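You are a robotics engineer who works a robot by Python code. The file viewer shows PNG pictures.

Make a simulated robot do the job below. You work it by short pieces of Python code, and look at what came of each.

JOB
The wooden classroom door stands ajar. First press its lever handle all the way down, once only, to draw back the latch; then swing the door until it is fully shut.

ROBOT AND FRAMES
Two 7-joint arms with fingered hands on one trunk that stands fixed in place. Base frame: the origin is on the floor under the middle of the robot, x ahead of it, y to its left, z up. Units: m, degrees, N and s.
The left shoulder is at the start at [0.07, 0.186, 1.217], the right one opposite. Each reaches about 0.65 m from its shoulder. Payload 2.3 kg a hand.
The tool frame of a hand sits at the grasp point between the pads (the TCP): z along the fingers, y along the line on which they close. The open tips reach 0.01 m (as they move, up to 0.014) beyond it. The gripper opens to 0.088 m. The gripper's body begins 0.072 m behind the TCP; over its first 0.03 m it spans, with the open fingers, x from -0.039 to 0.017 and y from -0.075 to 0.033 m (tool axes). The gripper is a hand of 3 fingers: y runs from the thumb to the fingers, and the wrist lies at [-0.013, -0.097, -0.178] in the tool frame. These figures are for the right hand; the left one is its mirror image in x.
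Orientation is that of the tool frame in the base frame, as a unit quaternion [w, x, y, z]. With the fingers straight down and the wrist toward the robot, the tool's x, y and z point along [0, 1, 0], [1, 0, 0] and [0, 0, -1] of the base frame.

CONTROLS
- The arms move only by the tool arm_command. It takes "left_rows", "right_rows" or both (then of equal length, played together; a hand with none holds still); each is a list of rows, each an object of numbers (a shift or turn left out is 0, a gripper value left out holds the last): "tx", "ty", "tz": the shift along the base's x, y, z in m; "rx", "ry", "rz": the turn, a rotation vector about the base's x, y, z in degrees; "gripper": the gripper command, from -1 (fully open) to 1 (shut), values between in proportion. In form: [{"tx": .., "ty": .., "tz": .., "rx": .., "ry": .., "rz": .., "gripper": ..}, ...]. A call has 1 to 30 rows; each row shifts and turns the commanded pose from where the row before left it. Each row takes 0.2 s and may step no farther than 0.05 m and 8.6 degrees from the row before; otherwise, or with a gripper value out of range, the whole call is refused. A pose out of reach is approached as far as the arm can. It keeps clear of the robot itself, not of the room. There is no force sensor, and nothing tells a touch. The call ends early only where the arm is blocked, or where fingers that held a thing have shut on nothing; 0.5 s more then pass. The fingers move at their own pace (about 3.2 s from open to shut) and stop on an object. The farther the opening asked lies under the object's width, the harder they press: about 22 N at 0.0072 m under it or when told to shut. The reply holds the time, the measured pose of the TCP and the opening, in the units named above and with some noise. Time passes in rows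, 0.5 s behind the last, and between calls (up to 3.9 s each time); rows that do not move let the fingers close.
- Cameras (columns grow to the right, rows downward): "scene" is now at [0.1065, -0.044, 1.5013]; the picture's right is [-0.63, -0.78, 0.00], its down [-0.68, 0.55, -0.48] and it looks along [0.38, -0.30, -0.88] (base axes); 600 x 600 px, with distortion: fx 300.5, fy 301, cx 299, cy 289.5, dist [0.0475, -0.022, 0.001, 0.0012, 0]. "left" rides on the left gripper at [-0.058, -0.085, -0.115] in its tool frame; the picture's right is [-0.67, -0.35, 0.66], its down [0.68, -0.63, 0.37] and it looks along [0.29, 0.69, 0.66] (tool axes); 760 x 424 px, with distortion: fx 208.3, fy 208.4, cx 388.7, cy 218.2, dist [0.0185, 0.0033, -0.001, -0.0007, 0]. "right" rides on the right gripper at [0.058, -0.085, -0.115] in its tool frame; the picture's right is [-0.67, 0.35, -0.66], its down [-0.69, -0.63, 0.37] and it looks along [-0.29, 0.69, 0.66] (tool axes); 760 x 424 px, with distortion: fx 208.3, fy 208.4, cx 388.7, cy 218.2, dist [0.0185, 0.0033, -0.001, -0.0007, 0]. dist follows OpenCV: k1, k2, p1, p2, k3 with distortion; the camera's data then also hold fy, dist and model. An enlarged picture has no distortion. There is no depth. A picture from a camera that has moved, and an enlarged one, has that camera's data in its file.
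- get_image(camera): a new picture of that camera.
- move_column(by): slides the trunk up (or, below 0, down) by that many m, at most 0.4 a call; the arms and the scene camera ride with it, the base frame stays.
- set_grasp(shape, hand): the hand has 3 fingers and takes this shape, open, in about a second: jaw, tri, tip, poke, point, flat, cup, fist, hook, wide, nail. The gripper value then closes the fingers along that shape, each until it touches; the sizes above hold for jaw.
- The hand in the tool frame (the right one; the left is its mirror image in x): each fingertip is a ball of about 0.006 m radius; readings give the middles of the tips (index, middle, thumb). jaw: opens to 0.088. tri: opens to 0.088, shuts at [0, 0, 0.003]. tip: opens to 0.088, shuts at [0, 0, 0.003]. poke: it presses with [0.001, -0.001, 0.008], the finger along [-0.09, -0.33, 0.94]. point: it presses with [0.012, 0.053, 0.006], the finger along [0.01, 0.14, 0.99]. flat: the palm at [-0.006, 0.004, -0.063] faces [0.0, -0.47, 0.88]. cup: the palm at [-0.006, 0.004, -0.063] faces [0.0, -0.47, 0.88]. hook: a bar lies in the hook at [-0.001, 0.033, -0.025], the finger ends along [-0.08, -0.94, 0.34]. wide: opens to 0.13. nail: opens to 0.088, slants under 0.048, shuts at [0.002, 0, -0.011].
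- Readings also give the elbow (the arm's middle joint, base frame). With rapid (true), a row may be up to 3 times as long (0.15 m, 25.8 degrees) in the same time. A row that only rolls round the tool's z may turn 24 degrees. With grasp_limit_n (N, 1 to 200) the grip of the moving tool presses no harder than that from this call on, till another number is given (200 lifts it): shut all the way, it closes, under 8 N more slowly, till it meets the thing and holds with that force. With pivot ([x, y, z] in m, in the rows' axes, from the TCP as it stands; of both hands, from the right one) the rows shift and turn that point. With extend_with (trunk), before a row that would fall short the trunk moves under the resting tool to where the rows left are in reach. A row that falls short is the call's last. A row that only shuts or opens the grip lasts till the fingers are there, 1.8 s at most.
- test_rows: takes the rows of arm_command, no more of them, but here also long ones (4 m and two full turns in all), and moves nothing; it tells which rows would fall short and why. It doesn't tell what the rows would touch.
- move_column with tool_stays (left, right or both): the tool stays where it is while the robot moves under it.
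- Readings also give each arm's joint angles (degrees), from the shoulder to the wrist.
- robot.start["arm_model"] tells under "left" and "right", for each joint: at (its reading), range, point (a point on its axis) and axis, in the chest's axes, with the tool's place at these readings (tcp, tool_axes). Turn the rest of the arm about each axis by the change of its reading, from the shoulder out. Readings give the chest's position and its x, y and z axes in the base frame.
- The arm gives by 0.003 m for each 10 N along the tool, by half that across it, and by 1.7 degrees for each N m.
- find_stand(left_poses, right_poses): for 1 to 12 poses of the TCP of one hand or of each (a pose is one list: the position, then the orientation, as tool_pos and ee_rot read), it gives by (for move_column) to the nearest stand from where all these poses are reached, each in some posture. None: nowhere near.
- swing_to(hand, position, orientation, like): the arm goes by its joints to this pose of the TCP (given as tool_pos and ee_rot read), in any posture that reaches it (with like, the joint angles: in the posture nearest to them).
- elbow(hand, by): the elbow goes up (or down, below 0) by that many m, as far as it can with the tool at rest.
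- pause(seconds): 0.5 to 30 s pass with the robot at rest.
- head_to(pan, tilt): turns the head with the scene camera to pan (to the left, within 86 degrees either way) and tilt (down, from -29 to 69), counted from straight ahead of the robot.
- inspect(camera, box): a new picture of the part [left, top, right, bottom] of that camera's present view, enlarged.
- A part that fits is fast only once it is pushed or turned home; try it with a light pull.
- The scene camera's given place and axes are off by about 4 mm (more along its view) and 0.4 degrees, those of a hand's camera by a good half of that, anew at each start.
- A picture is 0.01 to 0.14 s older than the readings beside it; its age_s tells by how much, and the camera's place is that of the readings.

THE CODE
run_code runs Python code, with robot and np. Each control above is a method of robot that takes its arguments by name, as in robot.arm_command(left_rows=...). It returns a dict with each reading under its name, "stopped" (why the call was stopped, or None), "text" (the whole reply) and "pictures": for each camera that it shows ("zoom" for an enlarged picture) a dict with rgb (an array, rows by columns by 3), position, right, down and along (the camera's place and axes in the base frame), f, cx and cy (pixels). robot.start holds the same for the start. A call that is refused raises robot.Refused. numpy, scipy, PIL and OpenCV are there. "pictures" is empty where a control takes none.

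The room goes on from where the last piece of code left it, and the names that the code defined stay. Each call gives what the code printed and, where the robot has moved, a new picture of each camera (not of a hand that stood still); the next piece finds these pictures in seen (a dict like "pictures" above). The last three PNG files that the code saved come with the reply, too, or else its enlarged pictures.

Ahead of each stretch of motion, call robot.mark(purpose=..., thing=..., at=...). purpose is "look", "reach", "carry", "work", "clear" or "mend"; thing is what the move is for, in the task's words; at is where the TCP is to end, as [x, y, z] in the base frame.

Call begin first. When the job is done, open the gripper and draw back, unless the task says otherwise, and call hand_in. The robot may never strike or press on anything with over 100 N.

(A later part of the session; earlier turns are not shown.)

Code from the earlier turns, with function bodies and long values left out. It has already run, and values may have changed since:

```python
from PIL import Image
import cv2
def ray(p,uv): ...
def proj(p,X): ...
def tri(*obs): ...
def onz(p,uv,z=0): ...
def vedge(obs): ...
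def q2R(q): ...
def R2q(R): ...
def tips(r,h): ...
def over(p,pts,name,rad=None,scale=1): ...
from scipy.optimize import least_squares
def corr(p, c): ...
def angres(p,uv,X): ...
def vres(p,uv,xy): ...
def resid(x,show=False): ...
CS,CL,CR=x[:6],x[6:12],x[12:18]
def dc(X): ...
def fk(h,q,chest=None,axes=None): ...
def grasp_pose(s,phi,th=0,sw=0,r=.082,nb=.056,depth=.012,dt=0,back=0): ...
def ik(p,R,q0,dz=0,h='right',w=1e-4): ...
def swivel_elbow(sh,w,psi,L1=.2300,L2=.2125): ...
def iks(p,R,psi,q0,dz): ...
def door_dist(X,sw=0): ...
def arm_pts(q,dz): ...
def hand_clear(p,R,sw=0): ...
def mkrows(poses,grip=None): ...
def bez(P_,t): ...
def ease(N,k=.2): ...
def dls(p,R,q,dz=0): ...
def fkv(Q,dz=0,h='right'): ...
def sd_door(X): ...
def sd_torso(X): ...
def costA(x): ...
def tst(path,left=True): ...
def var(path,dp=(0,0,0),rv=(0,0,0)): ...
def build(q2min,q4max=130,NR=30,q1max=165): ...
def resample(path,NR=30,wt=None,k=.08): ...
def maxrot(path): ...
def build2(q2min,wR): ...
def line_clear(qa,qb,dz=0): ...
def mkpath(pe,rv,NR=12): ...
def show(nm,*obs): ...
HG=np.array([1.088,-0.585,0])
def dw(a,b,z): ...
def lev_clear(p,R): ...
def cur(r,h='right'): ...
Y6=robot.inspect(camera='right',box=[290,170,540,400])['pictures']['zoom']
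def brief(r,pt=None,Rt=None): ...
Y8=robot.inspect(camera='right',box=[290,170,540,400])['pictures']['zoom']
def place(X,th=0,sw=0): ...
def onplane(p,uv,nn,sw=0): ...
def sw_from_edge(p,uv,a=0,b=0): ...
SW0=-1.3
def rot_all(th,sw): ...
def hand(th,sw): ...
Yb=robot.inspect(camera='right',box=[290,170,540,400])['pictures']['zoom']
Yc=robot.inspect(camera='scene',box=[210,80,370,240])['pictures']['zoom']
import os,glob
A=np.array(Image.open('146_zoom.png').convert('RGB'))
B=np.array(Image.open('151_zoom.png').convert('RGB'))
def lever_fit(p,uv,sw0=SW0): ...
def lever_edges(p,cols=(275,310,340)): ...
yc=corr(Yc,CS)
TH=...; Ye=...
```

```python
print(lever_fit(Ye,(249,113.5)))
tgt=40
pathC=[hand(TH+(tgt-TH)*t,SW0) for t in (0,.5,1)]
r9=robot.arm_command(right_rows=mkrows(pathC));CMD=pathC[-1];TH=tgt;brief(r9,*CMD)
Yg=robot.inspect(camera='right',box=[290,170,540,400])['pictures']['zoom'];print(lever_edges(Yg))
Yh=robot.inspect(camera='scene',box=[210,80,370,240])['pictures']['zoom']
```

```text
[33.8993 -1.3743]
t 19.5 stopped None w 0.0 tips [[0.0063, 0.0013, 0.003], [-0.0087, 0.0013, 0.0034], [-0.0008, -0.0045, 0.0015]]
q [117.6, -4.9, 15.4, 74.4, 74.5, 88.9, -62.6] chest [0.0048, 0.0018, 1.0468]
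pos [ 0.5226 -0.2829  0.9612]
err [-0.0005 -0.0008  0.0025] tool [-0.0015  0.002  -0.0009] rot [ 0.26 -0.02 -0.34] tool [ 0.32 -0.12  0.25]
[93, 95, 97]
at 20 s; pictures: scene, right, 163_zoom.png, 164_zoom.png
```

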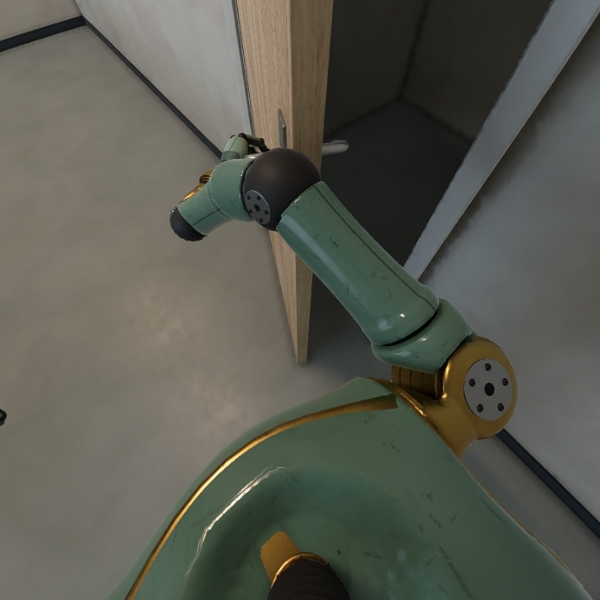

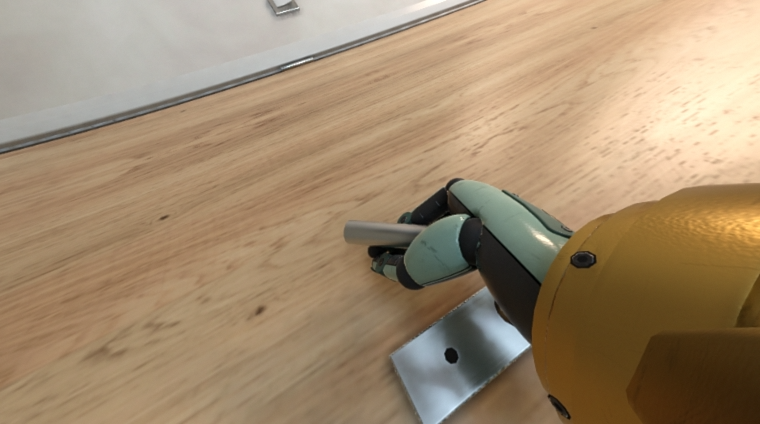

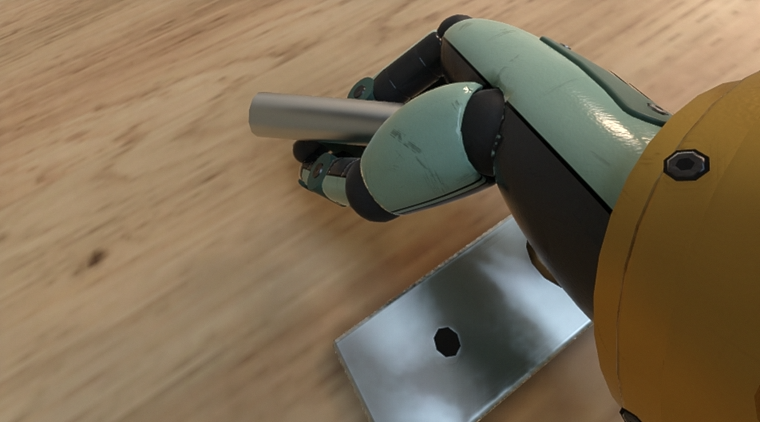

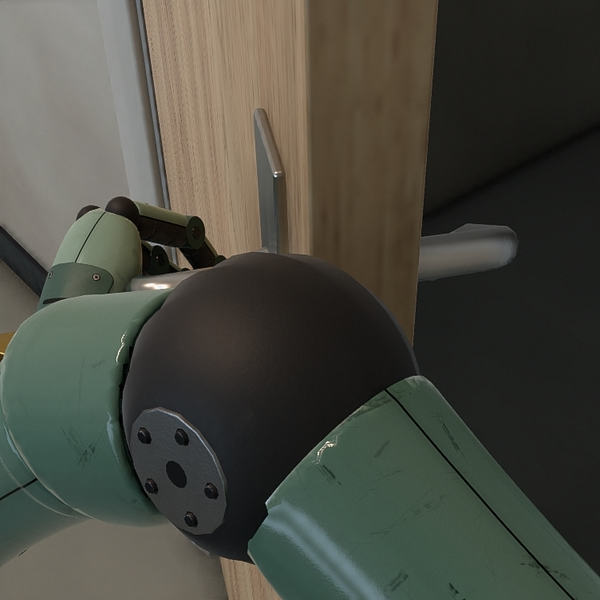

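```python
print(lever_fit(Yg,(250,113)))
for tgt in (46,52,58):
    pathC=[hand(TH+(tgt-TH)*t,SW0) for t in (0,.5,1)]
    r10=robot.arm_command(right_rows=mkrows(pathC));CMD=pathC[-1];TH=tgt;print(tgt);brief(r10,*CMD)
    Yi=robot.inspect(camera='right',box=[290,170,540,400])['pictures']['zoom']
    ed=lever_edges(Yi);ey=(CMD[1].T@(cur(r10)[0]-CMD[0]))[1];print(ed,ey)
    if r10['stopped'] or abs(np.median(np.array(ed)-[93,95,97]))>=4 or ey>.0035: break
Yj=robot.inspect(camera='scene',box=[210,80,370,240])['pictures']['zoom']
```

```text
[38.1529 -1.6085]
46
t 20.4 stopped None w 0.0 tips [[0.0059, 0.0017, 0.004], [-0.0087, 0.0013, 0.0034], [-0.0008, -0.0045, 0.0015]]
q [119.4, -3.5, 17.3, 76.1, 76.5, 87.0, -67.4] chest [0.0046, 0.0019, 1.0469]
pos [ 0.5171 -0.2798  0.9533]
err [ 0.0002 -0.0007  0.0019] tool [-0.0008  0.0017 -0.0006] rot [ 0.14 -0.06 -0.05] tool [0.11 0.07 0.09]
[82, 85, 88] 0.001715030868038419
at 20 s; pictures: scene, right, 167_zoom.png, 168_zoom.png
```

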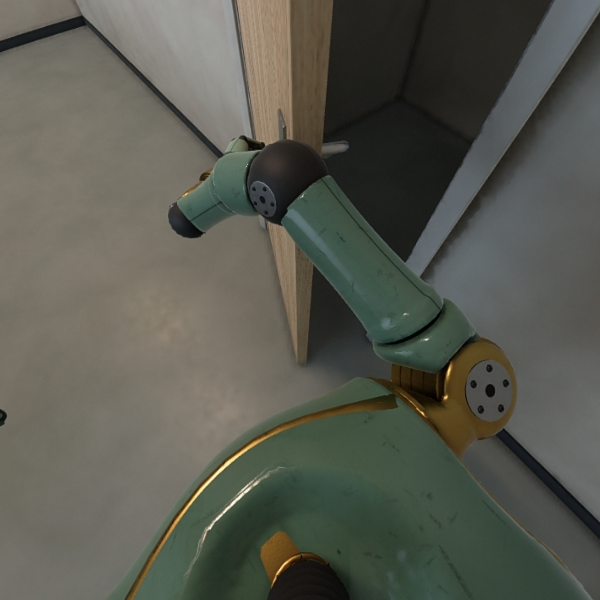

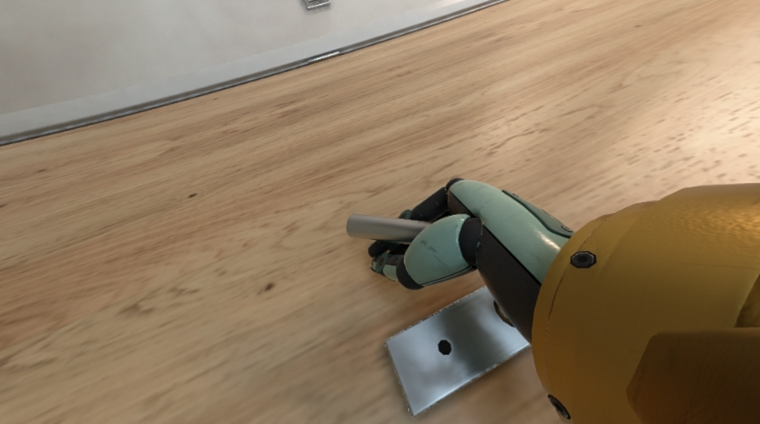

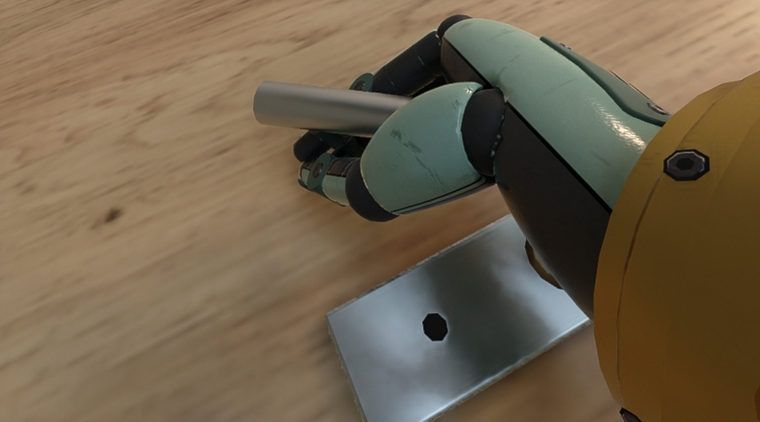

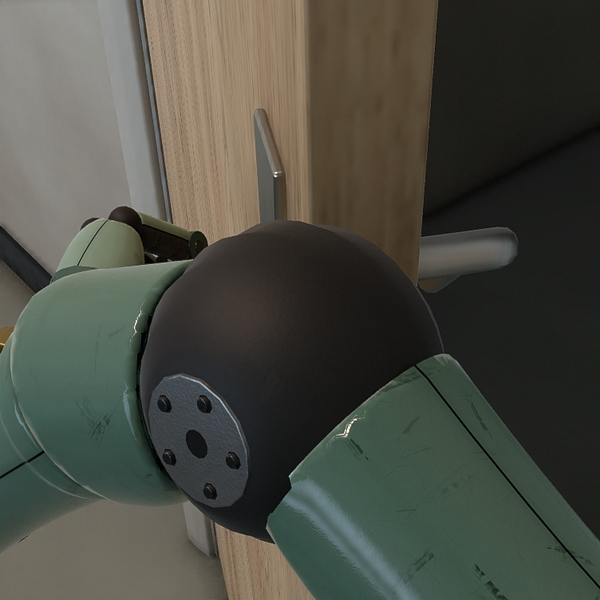

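```python
print(lever_fit(Yi,(255,101.5)))
tgt=50
pathC=[hand(TH+(tgt-TH)*t,SW0) for t in (0,.5,1)]
r11=robot.arm_command(right_rows=mkrows(pathC));CMD=pathC[-1];TH=tgt;brief(r11,*CMD)
Yk=robot.inspect(camera='right',box=[290,170,540,400])['pictures']['zoom'];print(lever_edges(Yk))
Yl=robot.inspect(camera='scene',box=[210,80,370,240])['pictures']['zoom']
```

```text
[40.901  -1.5944]
t 21.2 stopped None w 0.0 tips [[0.0071, 0.005, 0.0039], [-0.0087, 0.0013, 0.0034], [-0.0008, -0.0045, 0.0015]]
q [120.6, -2.5, 18.8, 76.2, 78.4, 86.0, -71.4] chest [0.0062, 0.0017, 1.0482]
pos [ 0.5135 -0.2794  0.9518]
err [ 0.0011 -0.0025  0.0048] tool [-0.0022  0.0049 -0.0012] rot [ 0.57 -0.32 -0.42] tool [0.5  0.23 0.55]
[70, 76, 80]
at 21 s; pictures: scene, right, 171_zoom.png, 172_zoom.png
```

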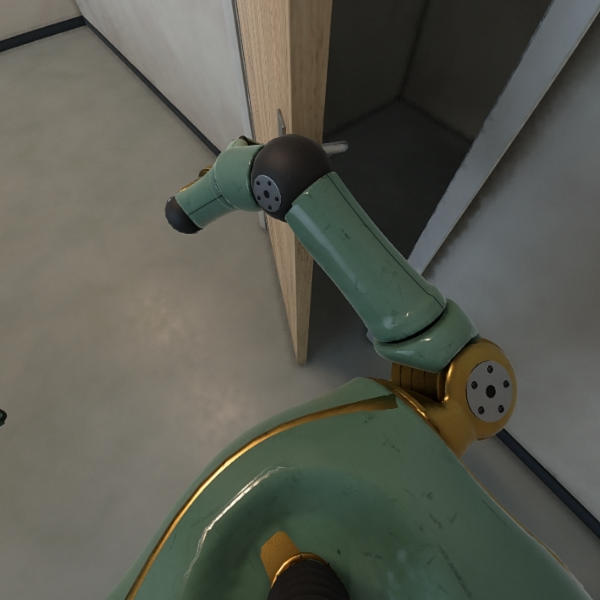

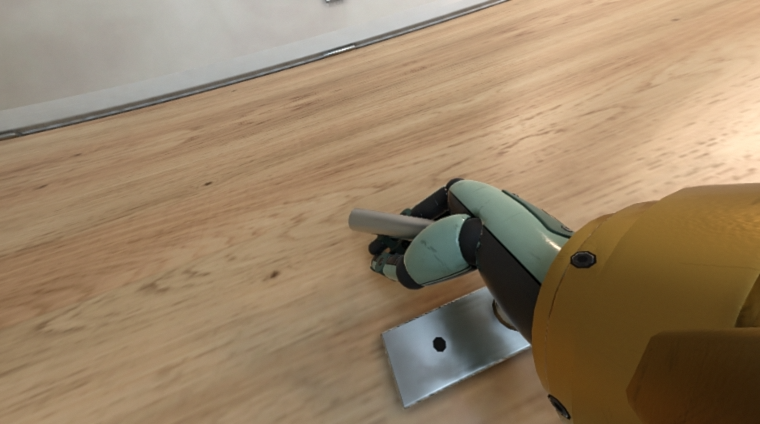

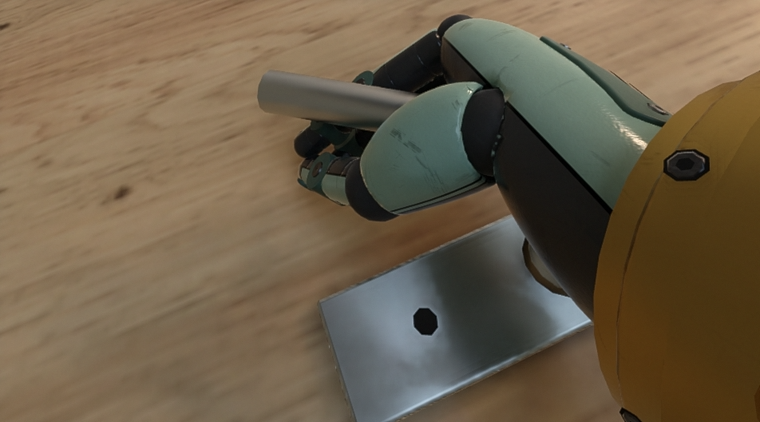

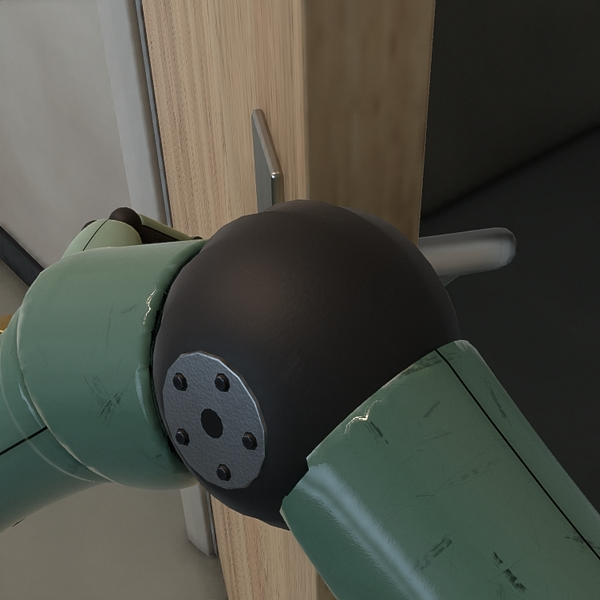

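```python
print(lever_fit(Yk,(260,90)))
pathD=[hand(50-2*min(1,t*5),SW0+(22-SW0)*t) for t in ease(16,.25)]
rows=mkrows(pathD);print(max(np.linalg.norm([r['tx'],r['ty'],r['tz']]) for r in rows))
tx=robot.test_rows(right_rows=mkrows(pathD+[hand(48,26),hand(24,26),hand(0,26)]))['text'];print(tx)
if tx.startswith('every'):
    robot.mark(purpose='work',thing='wooden classroom door',at=[*map(float,hand(48,24.8)[0])])
    r12=robot.arm_command(right_rows=rows);CMD=pathD[-1];TH=48;SW=22;brief(r12,*CMD)
    Ym=robot.inspect(camera='right',box=[290,170,540,400])['pictures']['zoom'];print(lever_edges(Ym))
    Yn=robot.inspect(camera='scene',box=[340,0,600,260])['pictures']['zoom']
    Yo=robot.inspect(camera='scene',box=[320,260,420,360])['pictures']['zoom']
```

```text
[40.5492 -1.428 ]
0.022037223889328106
every row is in reach
right fingertips at the last pose, as now bent (base frame): [[0.478, -0.573, 1.024], [0.467, -0.584, 1.019], [0.47, -0.575, 1.015]]
t 24.8 stopped None w 0.0 tips [[0.005, 0.0028, 0.0043], [-0.0087, 0.0013, 0.0034], [-0.0008, -0.0045, 0.0015]]
q [146.5, 38.3, -26.9, 102.8, 1.2, 53.5, -36.0] chest [0.0044, 0.0006, 1.0482]
pos [ 0.4392 -0.5294  0.9518]
err [-0.0008  0.0004  0.0026] tool [-0.0012  0.001  -0.0023] rot [ 0.2   0.04 -0.49] tool [ 0.34 -0.19  0.36]
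[76, 80, 85]
at 25 s; pictures: scene, right, 176_zoom.png, 177_zoom.png, 178_zoom.png
```

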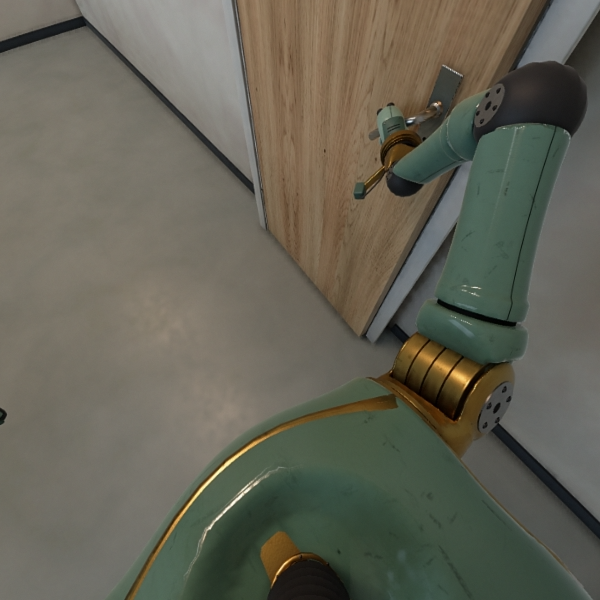

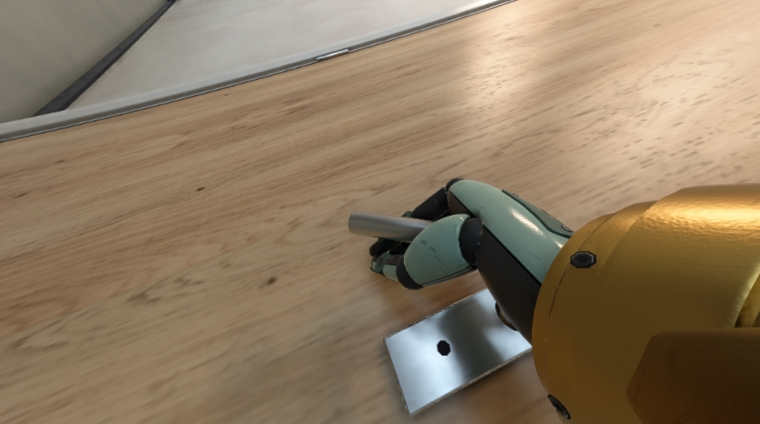

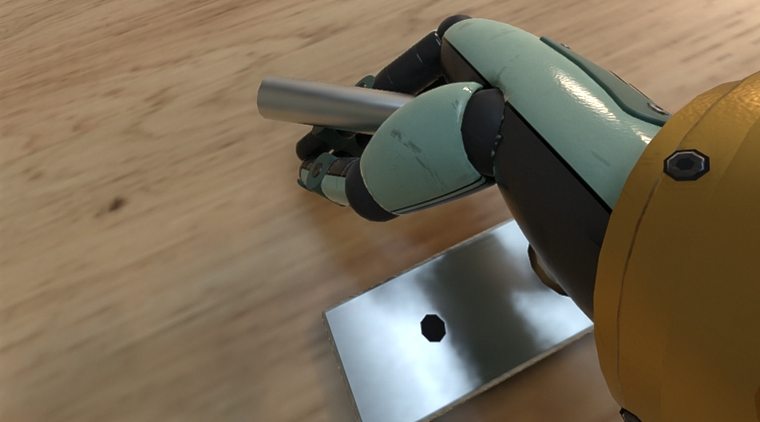

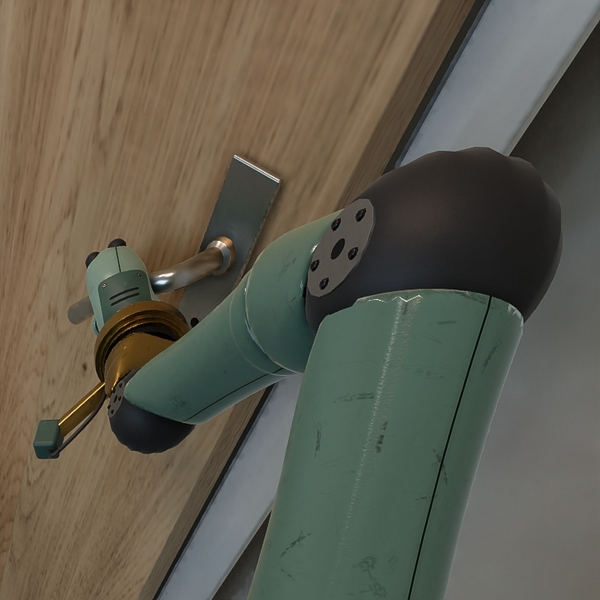

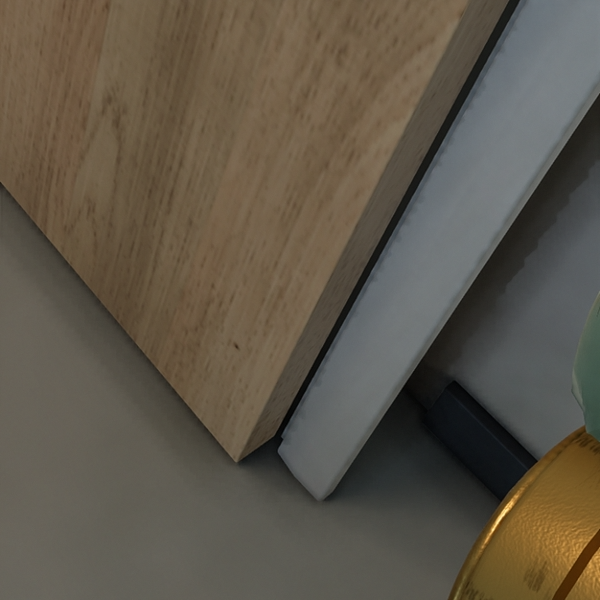

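```python
yo=corr(Yo,CS);yn=corr(Yn,CS);sc=corr(seen['scene'],CS)
print(lever_fit(Ym,(260,96),22))
a=onz(yo,(238,462),.008);b=onz(yo,(0,183),.008);c=onz(sc,(266,228),.008)
print(a,b,c,np.degrees(np.arctan2((b-a)[1],(b-a)[0])),np.degrees(np.arctan2((c-a)[1],(c-a)[0])))
print('far corner',onz(yo,(276,434),.008),'jamb',onz(yo,(277,451)),onz(yo,(322,502)),onz(yo,(281,436)),'hinge frame',onz(sc,(263,228)))
print(sw_from_edge(yn,(440,0)),sw_from_edge(yn,(340,195)),sw_from_edge(yo,(238,462)),sw_from_edge(yo,(468,0)))
for s_ in (22,24,24.5,25,25.5): print(s_,place(dw(0,0,0),0,s_),place(dw(.775,0,0),0,s_))
```

```text
[40.7029 21.9679]
[ 0.3144 -0.5505  0.008 ] [ 0.6144 -0.5661  0.008 ] [ 1.11   -0.5894  0.008 ] -2.962237996260455 -2.7941191330031123
far corner [ 0.3125 -0.5894  0.008 ] jamb [ 0.3033 -0.5835  0.    ] [ 0.2525 -0.5814  0.    ] [ 0.3101 -0.5946  0.    ] hinge frame [ 1.1267 -0.5794  0.    ]
22.312854244944948 22.121521943249455 22.005216176523174 21.93956308629753
22 [[ 0.3158 -0.5538  0.    ]] [[ 1.0899 -0.5911  0.    ]]
24 [[ 0.3151 -0.5808  0.    ]] [[ 1.0901 -0.591   0.    ]]
24.5 [[ 0.3151 -0.5876  0.    ]] [[ 1.0901 -0.591   0.    ]]
25 [[ 0.3152 -0.5943  0.    ]] [[ 1.0902 -0.5909  0.    ]]
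25.5 [[ 0.3153 -0.6011  0.    ]] [[ 1.0902 -0.5909  0.    ]]
at 25 s; pictures: none, as the robot has not moved
```

```python
pathE=[hand(48,s_) for s_ in (22,22.5,23.3,24.0,24.5,24.85,25.1,25.3)]
r13=robot.arm_command(right_rows=mkrows(pathE));CMD=pathE[-1];SW=25.3;brief(r13,*CMD)
Yp=robot.inspect(camera='right',box=[290,170,540,400])['pictures']['zoom'];print(lever_edges(Yp))
Yq=robot.inspect(camera='scene',box=[340,0,600,260])['pictures']['zoom']
Yr=robot.inspect(camera='scene',box=[320,260,420,360])['pictures']['zoom']
```

```text
t 26.7 stopped None w 0.0 tips [[0.005, 0.0028, 0.0043], [-0.0087, 0.0013, 0.0034], [-0.0008, -0.0045, 0.0015]]
q [148.7, 46.7, -29.7, 92.9, -12.1, 45.5, -32.6] chest [0.0038, -0.0001, 1.048]
pos [ 0.4374 -0.5666  0.9523]
err [-0.0005  0.0006  0.0031] tool [-0.0011  0.0015 -0.0026] rot [-0.07  0.26 -0.37] tool [ 0.29 -0.34  0.04]
[76, 80, 85]
at 27 s; pictures: scene, right, 181_zoom.png, 182_zoom.png, 183_zoom.png
```

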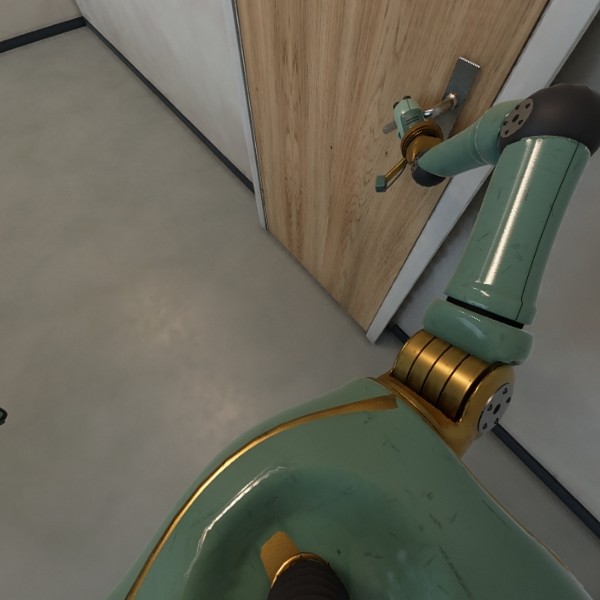

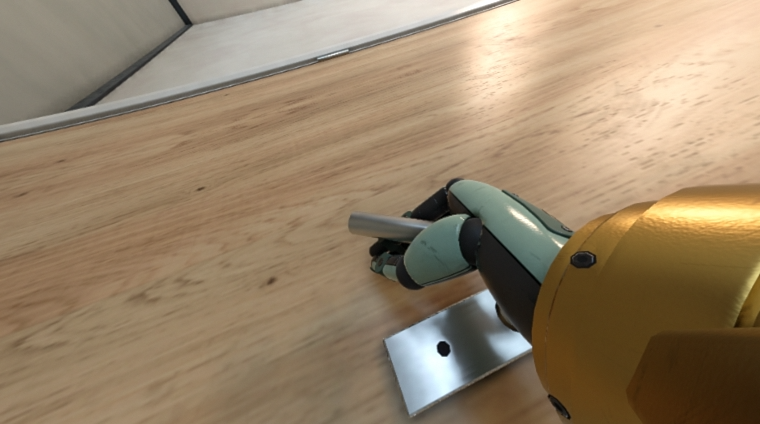

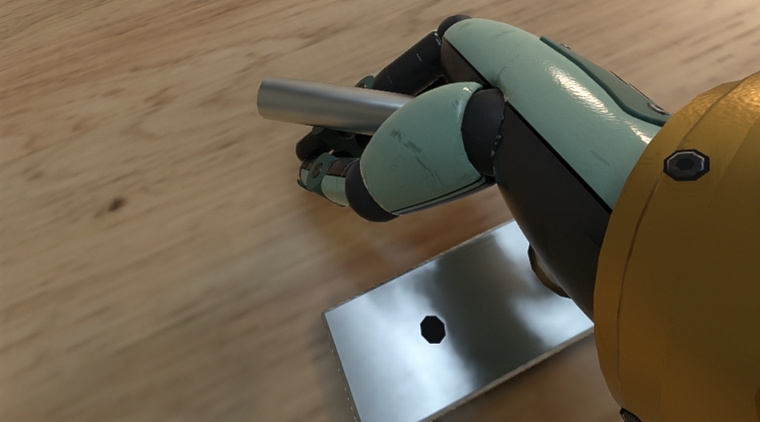

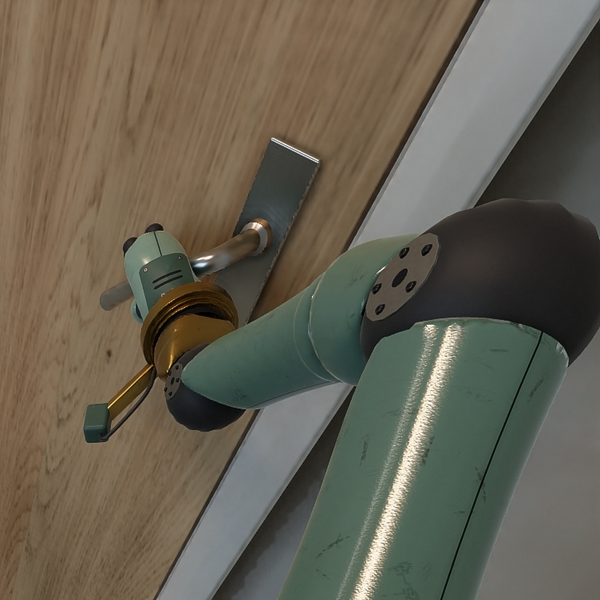

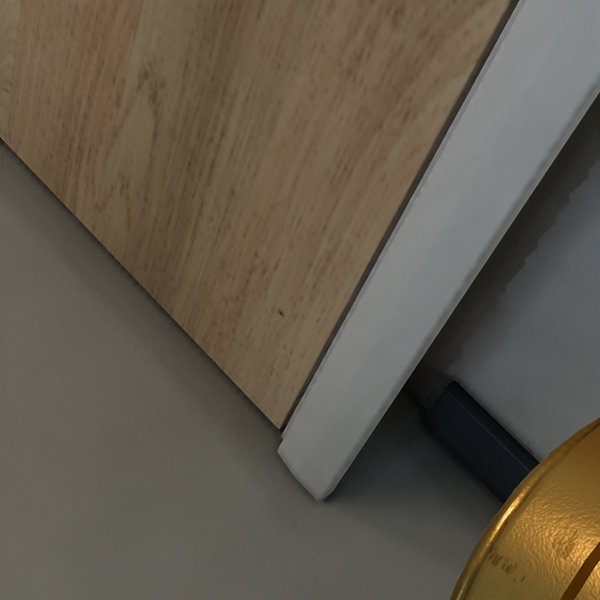

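```python
def shift(A,B,box):
    g=lambda I:cv2.cvtColor(I['rgb'],cv2.COLOR_RGB2GRAY).astype(np.float32)
    l,t,r_,b=box;T_=g(A)[t:b,l:r_];m=cv2.matchTemplate(g(B)[t-20:b+20,l-20:r_+20],T_,cv2.TM_CCOEFF_NORMED)
    y,x=np.unravel_index(m.argmax(),m.shape)
    sub=lambda a,b,c:(a-c)/(2*(a-2*b+c))
    return np.round([x-20+sub(*m[y,x-1:x+2]),y-20+sub(*m[y-1:y+2,x]),m.max()],2)
pathE=[hand(48,s_) for s_ in (25.3,25.5,25.7)]
r14=robot.arm_command(right_rows=mkrows(pathE));CMD=pathE[-1];SW=25.7;brief(r14,*CMD)
Ys=robot.inspect(camera='right',box=[290,170,540,400])['pictures']['zoom'];print(lever_edges(Ys))
Yt=robot.inspect(camera='scene',box=[340,0,600,260])['pictures']['zoom']
Yu=robot.inspect(camera='scene',box=[320,260,420,360])['pictures']['zoom']
print('door',shift(Yr,Yu,(90,50,200,300)),'jamb',shift(Yr,Yu,(290,440,370,520)),'(14 px per degree)')
```

```text
t 27.5 stopped None w 0.0 tips [[0.005, 0.0019, 0.0031], [-0.0087, 0.0013, 0.0034], [0.0, -0.0042, 0.0019]]
q [149.0, 47.5, -30.0, 91.7, -13.5, 44.5, -31.9] chest [0.0032, 0.0008, 1.048]
pos [ 0.4384 -0.5679  0.9528]
err [0.0006 0.0038 0.0036] tool [ 0.0017  0.002  -0.0046] rot [ 0.21  0.28 -0.49] tool [ 0.52 -0.22  0.22]
[75, 81, 84]
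door [ 2.34 -0.66  0.98] jamb [0.15 0.82 1.  ] (14 px per degree)
at 27 s; pictures: scene, 186_zoom.png, 187_zoom.png, 188_zoom.png
```

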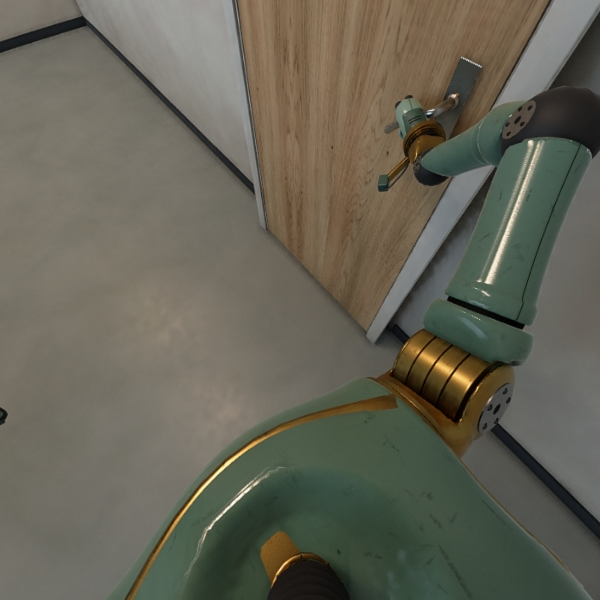

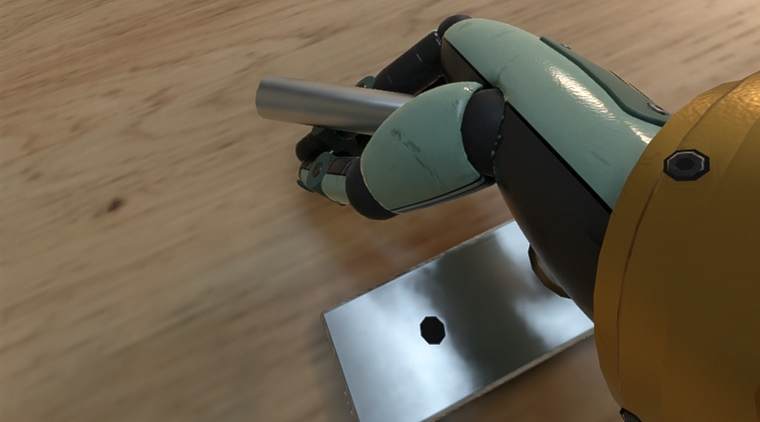

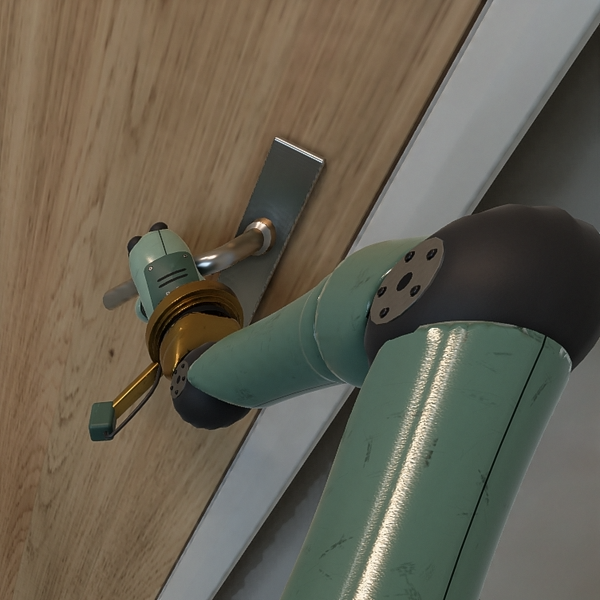

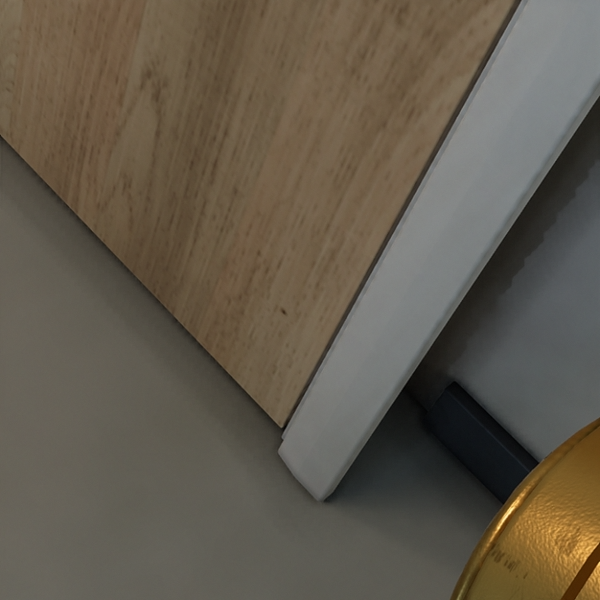

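```python
yu=corr(Yu,CS);a=onz(yu,(283,429),.008);b=onz(yu,(0,134),.008);print(a,b,np.degrees(np.arctan2((b-a)[1],(b-a)[0])),'jamb',onz(yu,(281,437)))
pathF=[hand(48-47*t,25.7-.05*t) for t in ease(10,.25)]
robot.mark(purpose='work',thing='lever handle',at=[*map(float,pathF[-1][0])])
r15=robot.arm_command(right_rows=mkrows(pathF));CMD=pathF[-1];brief(r15,*CMD)
Yv=robot.inspect(camera='right',box=[290,170,540,400])['pictures']['zoom'];print(lever_edges(Yv))
Yw=robot.inspect(camera='scene',box=[400,30,540,170])['pictures']['zoom']
Yx=robot.inspect(camera='scene',box=[320,260,420,360])['pictures']['zoom']
print('door',shift(Yu,Yx,(90,50,200,300)),'jamb',shift(Yu,Yx,(290,440,370,520)))
```

```text
[ 0.3125 -0.5967  0.008 ] [ 0.6511 -0.5966  0.008 ] 0.017928314659940346 jamb [ 0.31   -0.5942  0.    ]
t 29.8 stopped None w 0.0 tips [[0.005, 0.0019, 0.0031], [-0.0093, 0.0024, 0.0022], [-0.0014, -0.0045, 0.0015]]
q [124.7, 61.6, 2.7, 76.4, -22.2, 78.3, -12.7] chest [0.0032, 0.0009, 1.0476]
pos [ 0.4683 -0.5703  1.019 ]
err [-0.0015  0.0004  0.0007] tool [-0.0006  0.0006 -0.0015] rot [-0.08  0.3  -0.52] tool [ 0.09 -0.58 -0.17]
[101, 108, 110]
door [-0.85 -0.07  0.99] jamb [-0.62  0.21  1.  ]
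at 30 s; pictures: scene, right, 191_zoom.png, 192_zoom.png, 193_zoom.png
```

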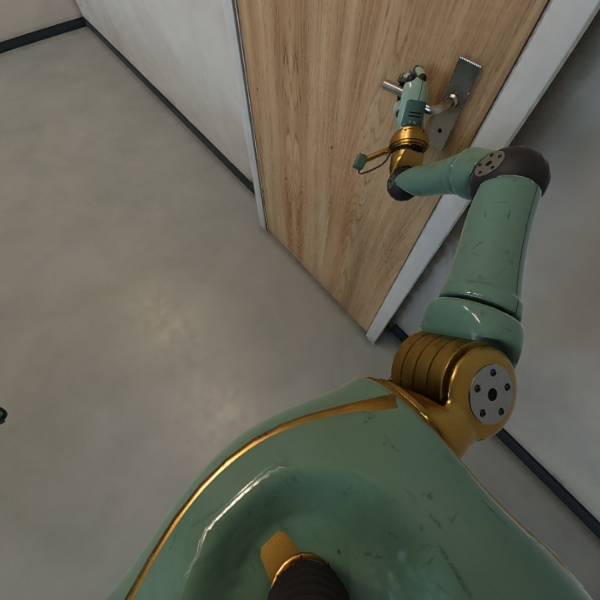

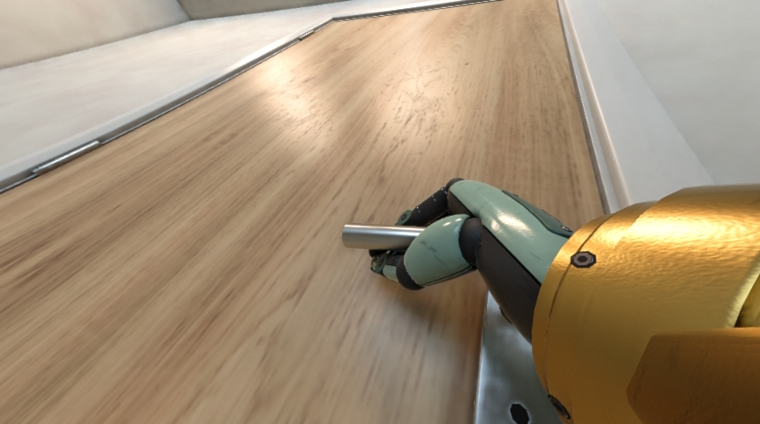

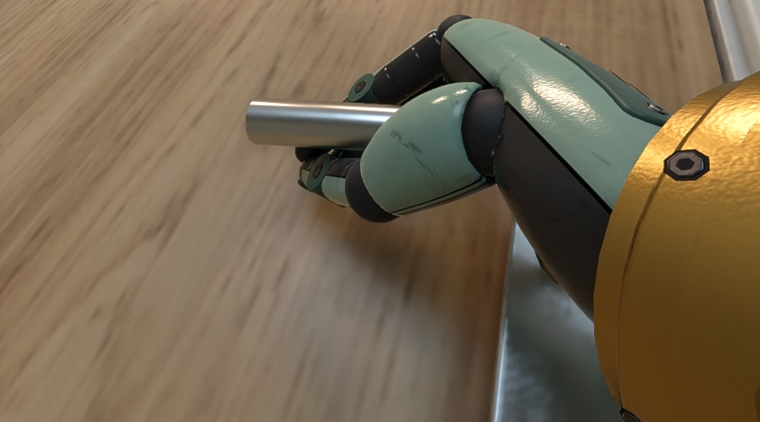

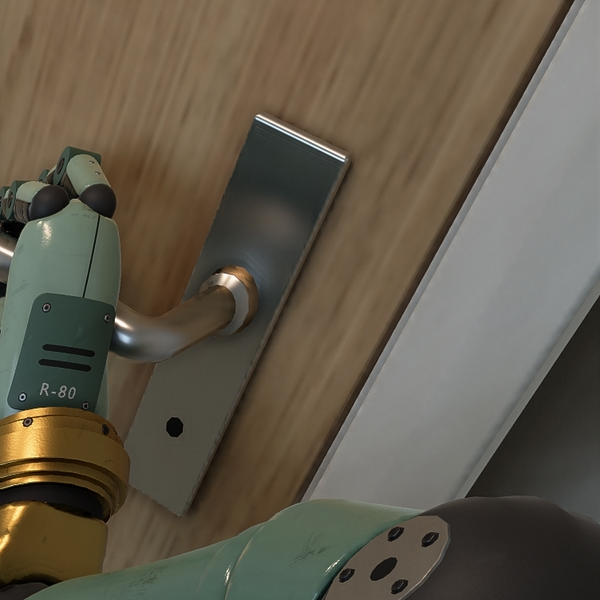

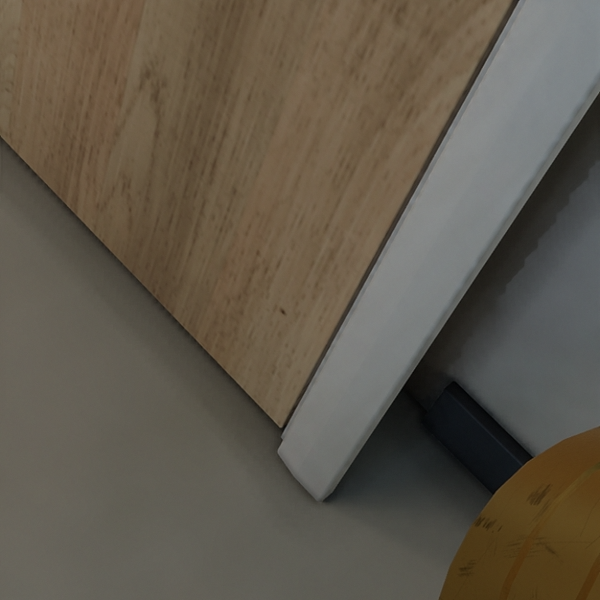

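```python
print(lever_fit(Yv,(248,122),25))
pc,Rc=CMD
pend=pc-Rc[:,2]*.11+np.array([0,.055,0])
pathG=[(bez([pc,pc-Rc[:,2]*.07,pend],t),Rc) for t in ease(7,.3)]
rows=[{'gripper':-.3}]+mkrows(pathG,grip=[-.3,-.5,-1,-1,-1,-1,-1])
def unsw(p,R,sw): return HG+rot_all(0,-sw)@(p-HG),rot_all(0,-sw)@R
print(pend,[round(lev_clear(*unsw(p,R,25.5)),3) for p,R in pathG])
tx=robot.test_rows(right_rows=rows)['text'];print(tx)
if tx.startswith('every'):
    robot.mark(purpose='clear',thing='lever handle',at=[*map(float,pend)])
    r16=robot.arm_command(right_rows=rows);brief(r16,*pathG[-1])
    Yy=robot.inspect(camera='scene',box=[340,0,600,260])['pictures']['zoom']
    Yz=robot.inspect(camera='scene',box=[320,260,420,360])['pictures']['zoom']
    print('door',shift(Yu,Yz,(90,50,200,300)),'jamb',shift(Yu,Yz,(290,440,370,520)))
    Yzz=robot.inspect(camera='right',box=[290,170,540,400])['pictures']['zoom']
```

```text
[-0.2313 25.38  ]
[ 0.3869 -0.4454  1.0353] [np.float64(0.005), np.float64(0.009), np.float64(0.02), np.float64(0.022), np.float64(0.031), np.float64(0.052), np.float64(0.071), np.float64(0.079)]
every row is in reach
right fingertips at the last pose, as now bent (base frame): [[0.393, -0.445, 1.038], [0.384, -0.455, 1.036], [0.387, -0.446, 1.03]]
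t 33.3 stopped None w 0.082 tips [[0.005, 0.0485, 0.0026], [-0.0089, 0.0492, 0.0027], [-0.0004, -0.0507, 0.0012]]
q [158.0, 61.5, -21.3, 129.1, -25.4, 110.1, -32.7] chest [0.0017, -0.0016, 1.0472]
pos [ 0.3885 -0.4464  1.0344]
err [ 0.0016 -0.001  -0.0009] tool [ 0.0002 -0.0006  0.002 ] rot [-0.01  0.11 -0.18] tool [ 0.05 -0.2  -0.05]
door [-0.91 -1.65  0.98] jamb [-0.01 -1.11  1.  ]
at 33 s; pictures: scene, right, 197_zoom.png, 198_zoom.png, 199_zoom.png
```

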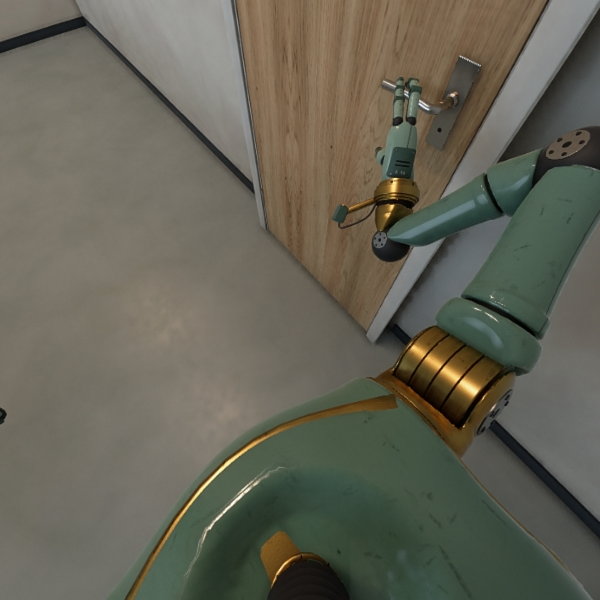

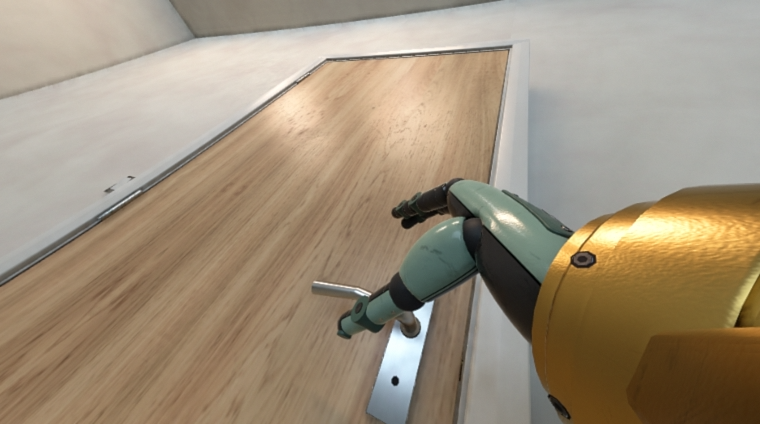

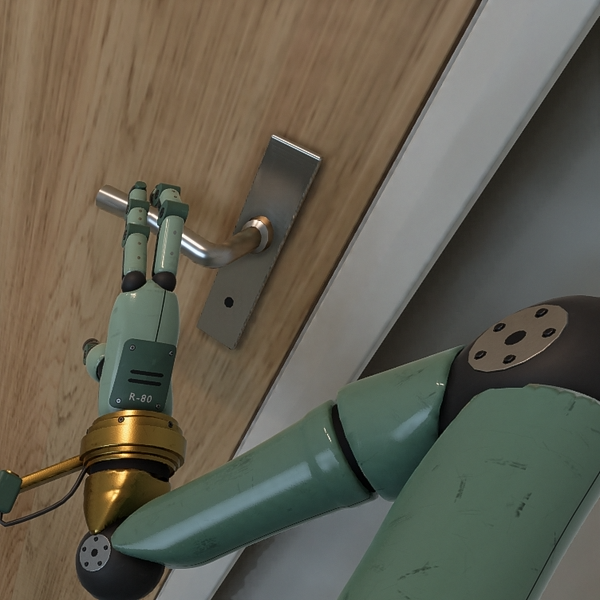

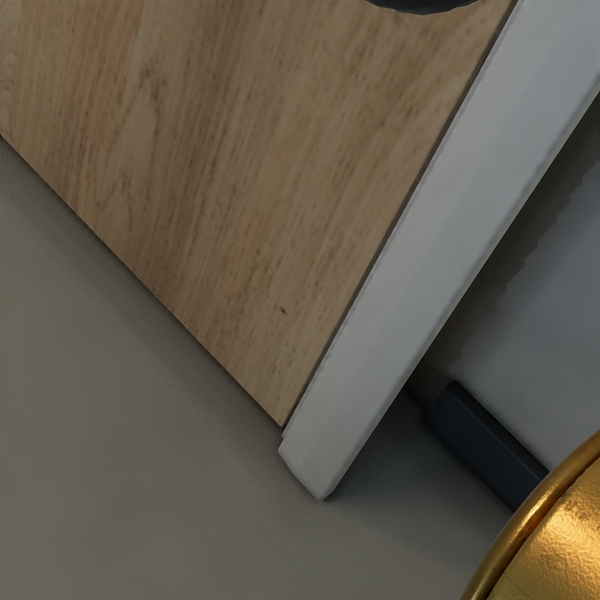

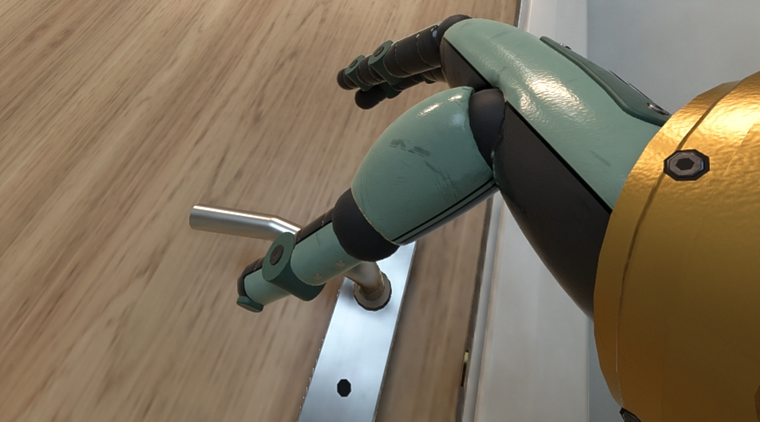

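```python
print(lever_fit(Yzz,(193,217),25))
Yl2=robot.inspect(camera='right',box=[420,335,500,406])['pictures']['zoom']
Image.fromarray(np.clip(255*(Yl2['rgb']/255.)**.7,0,255).astype('uint8')).save('a.png')
```

```text
[-0.502  25.7654]
at 33 s; pictures: a.png
```

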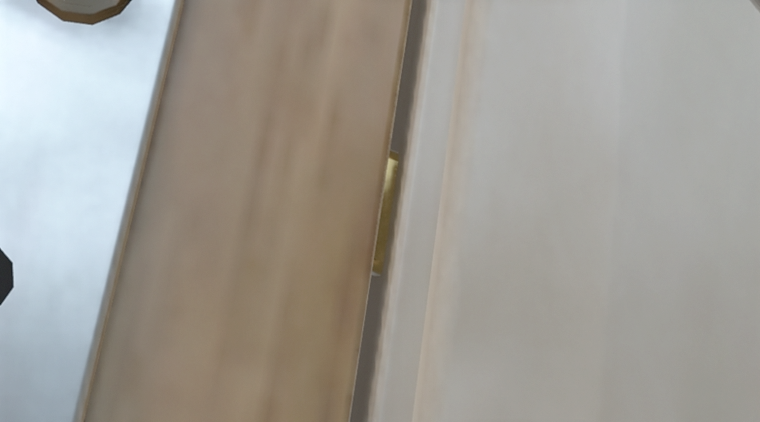

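Request:
hand_in()

```text
Handed in.
```

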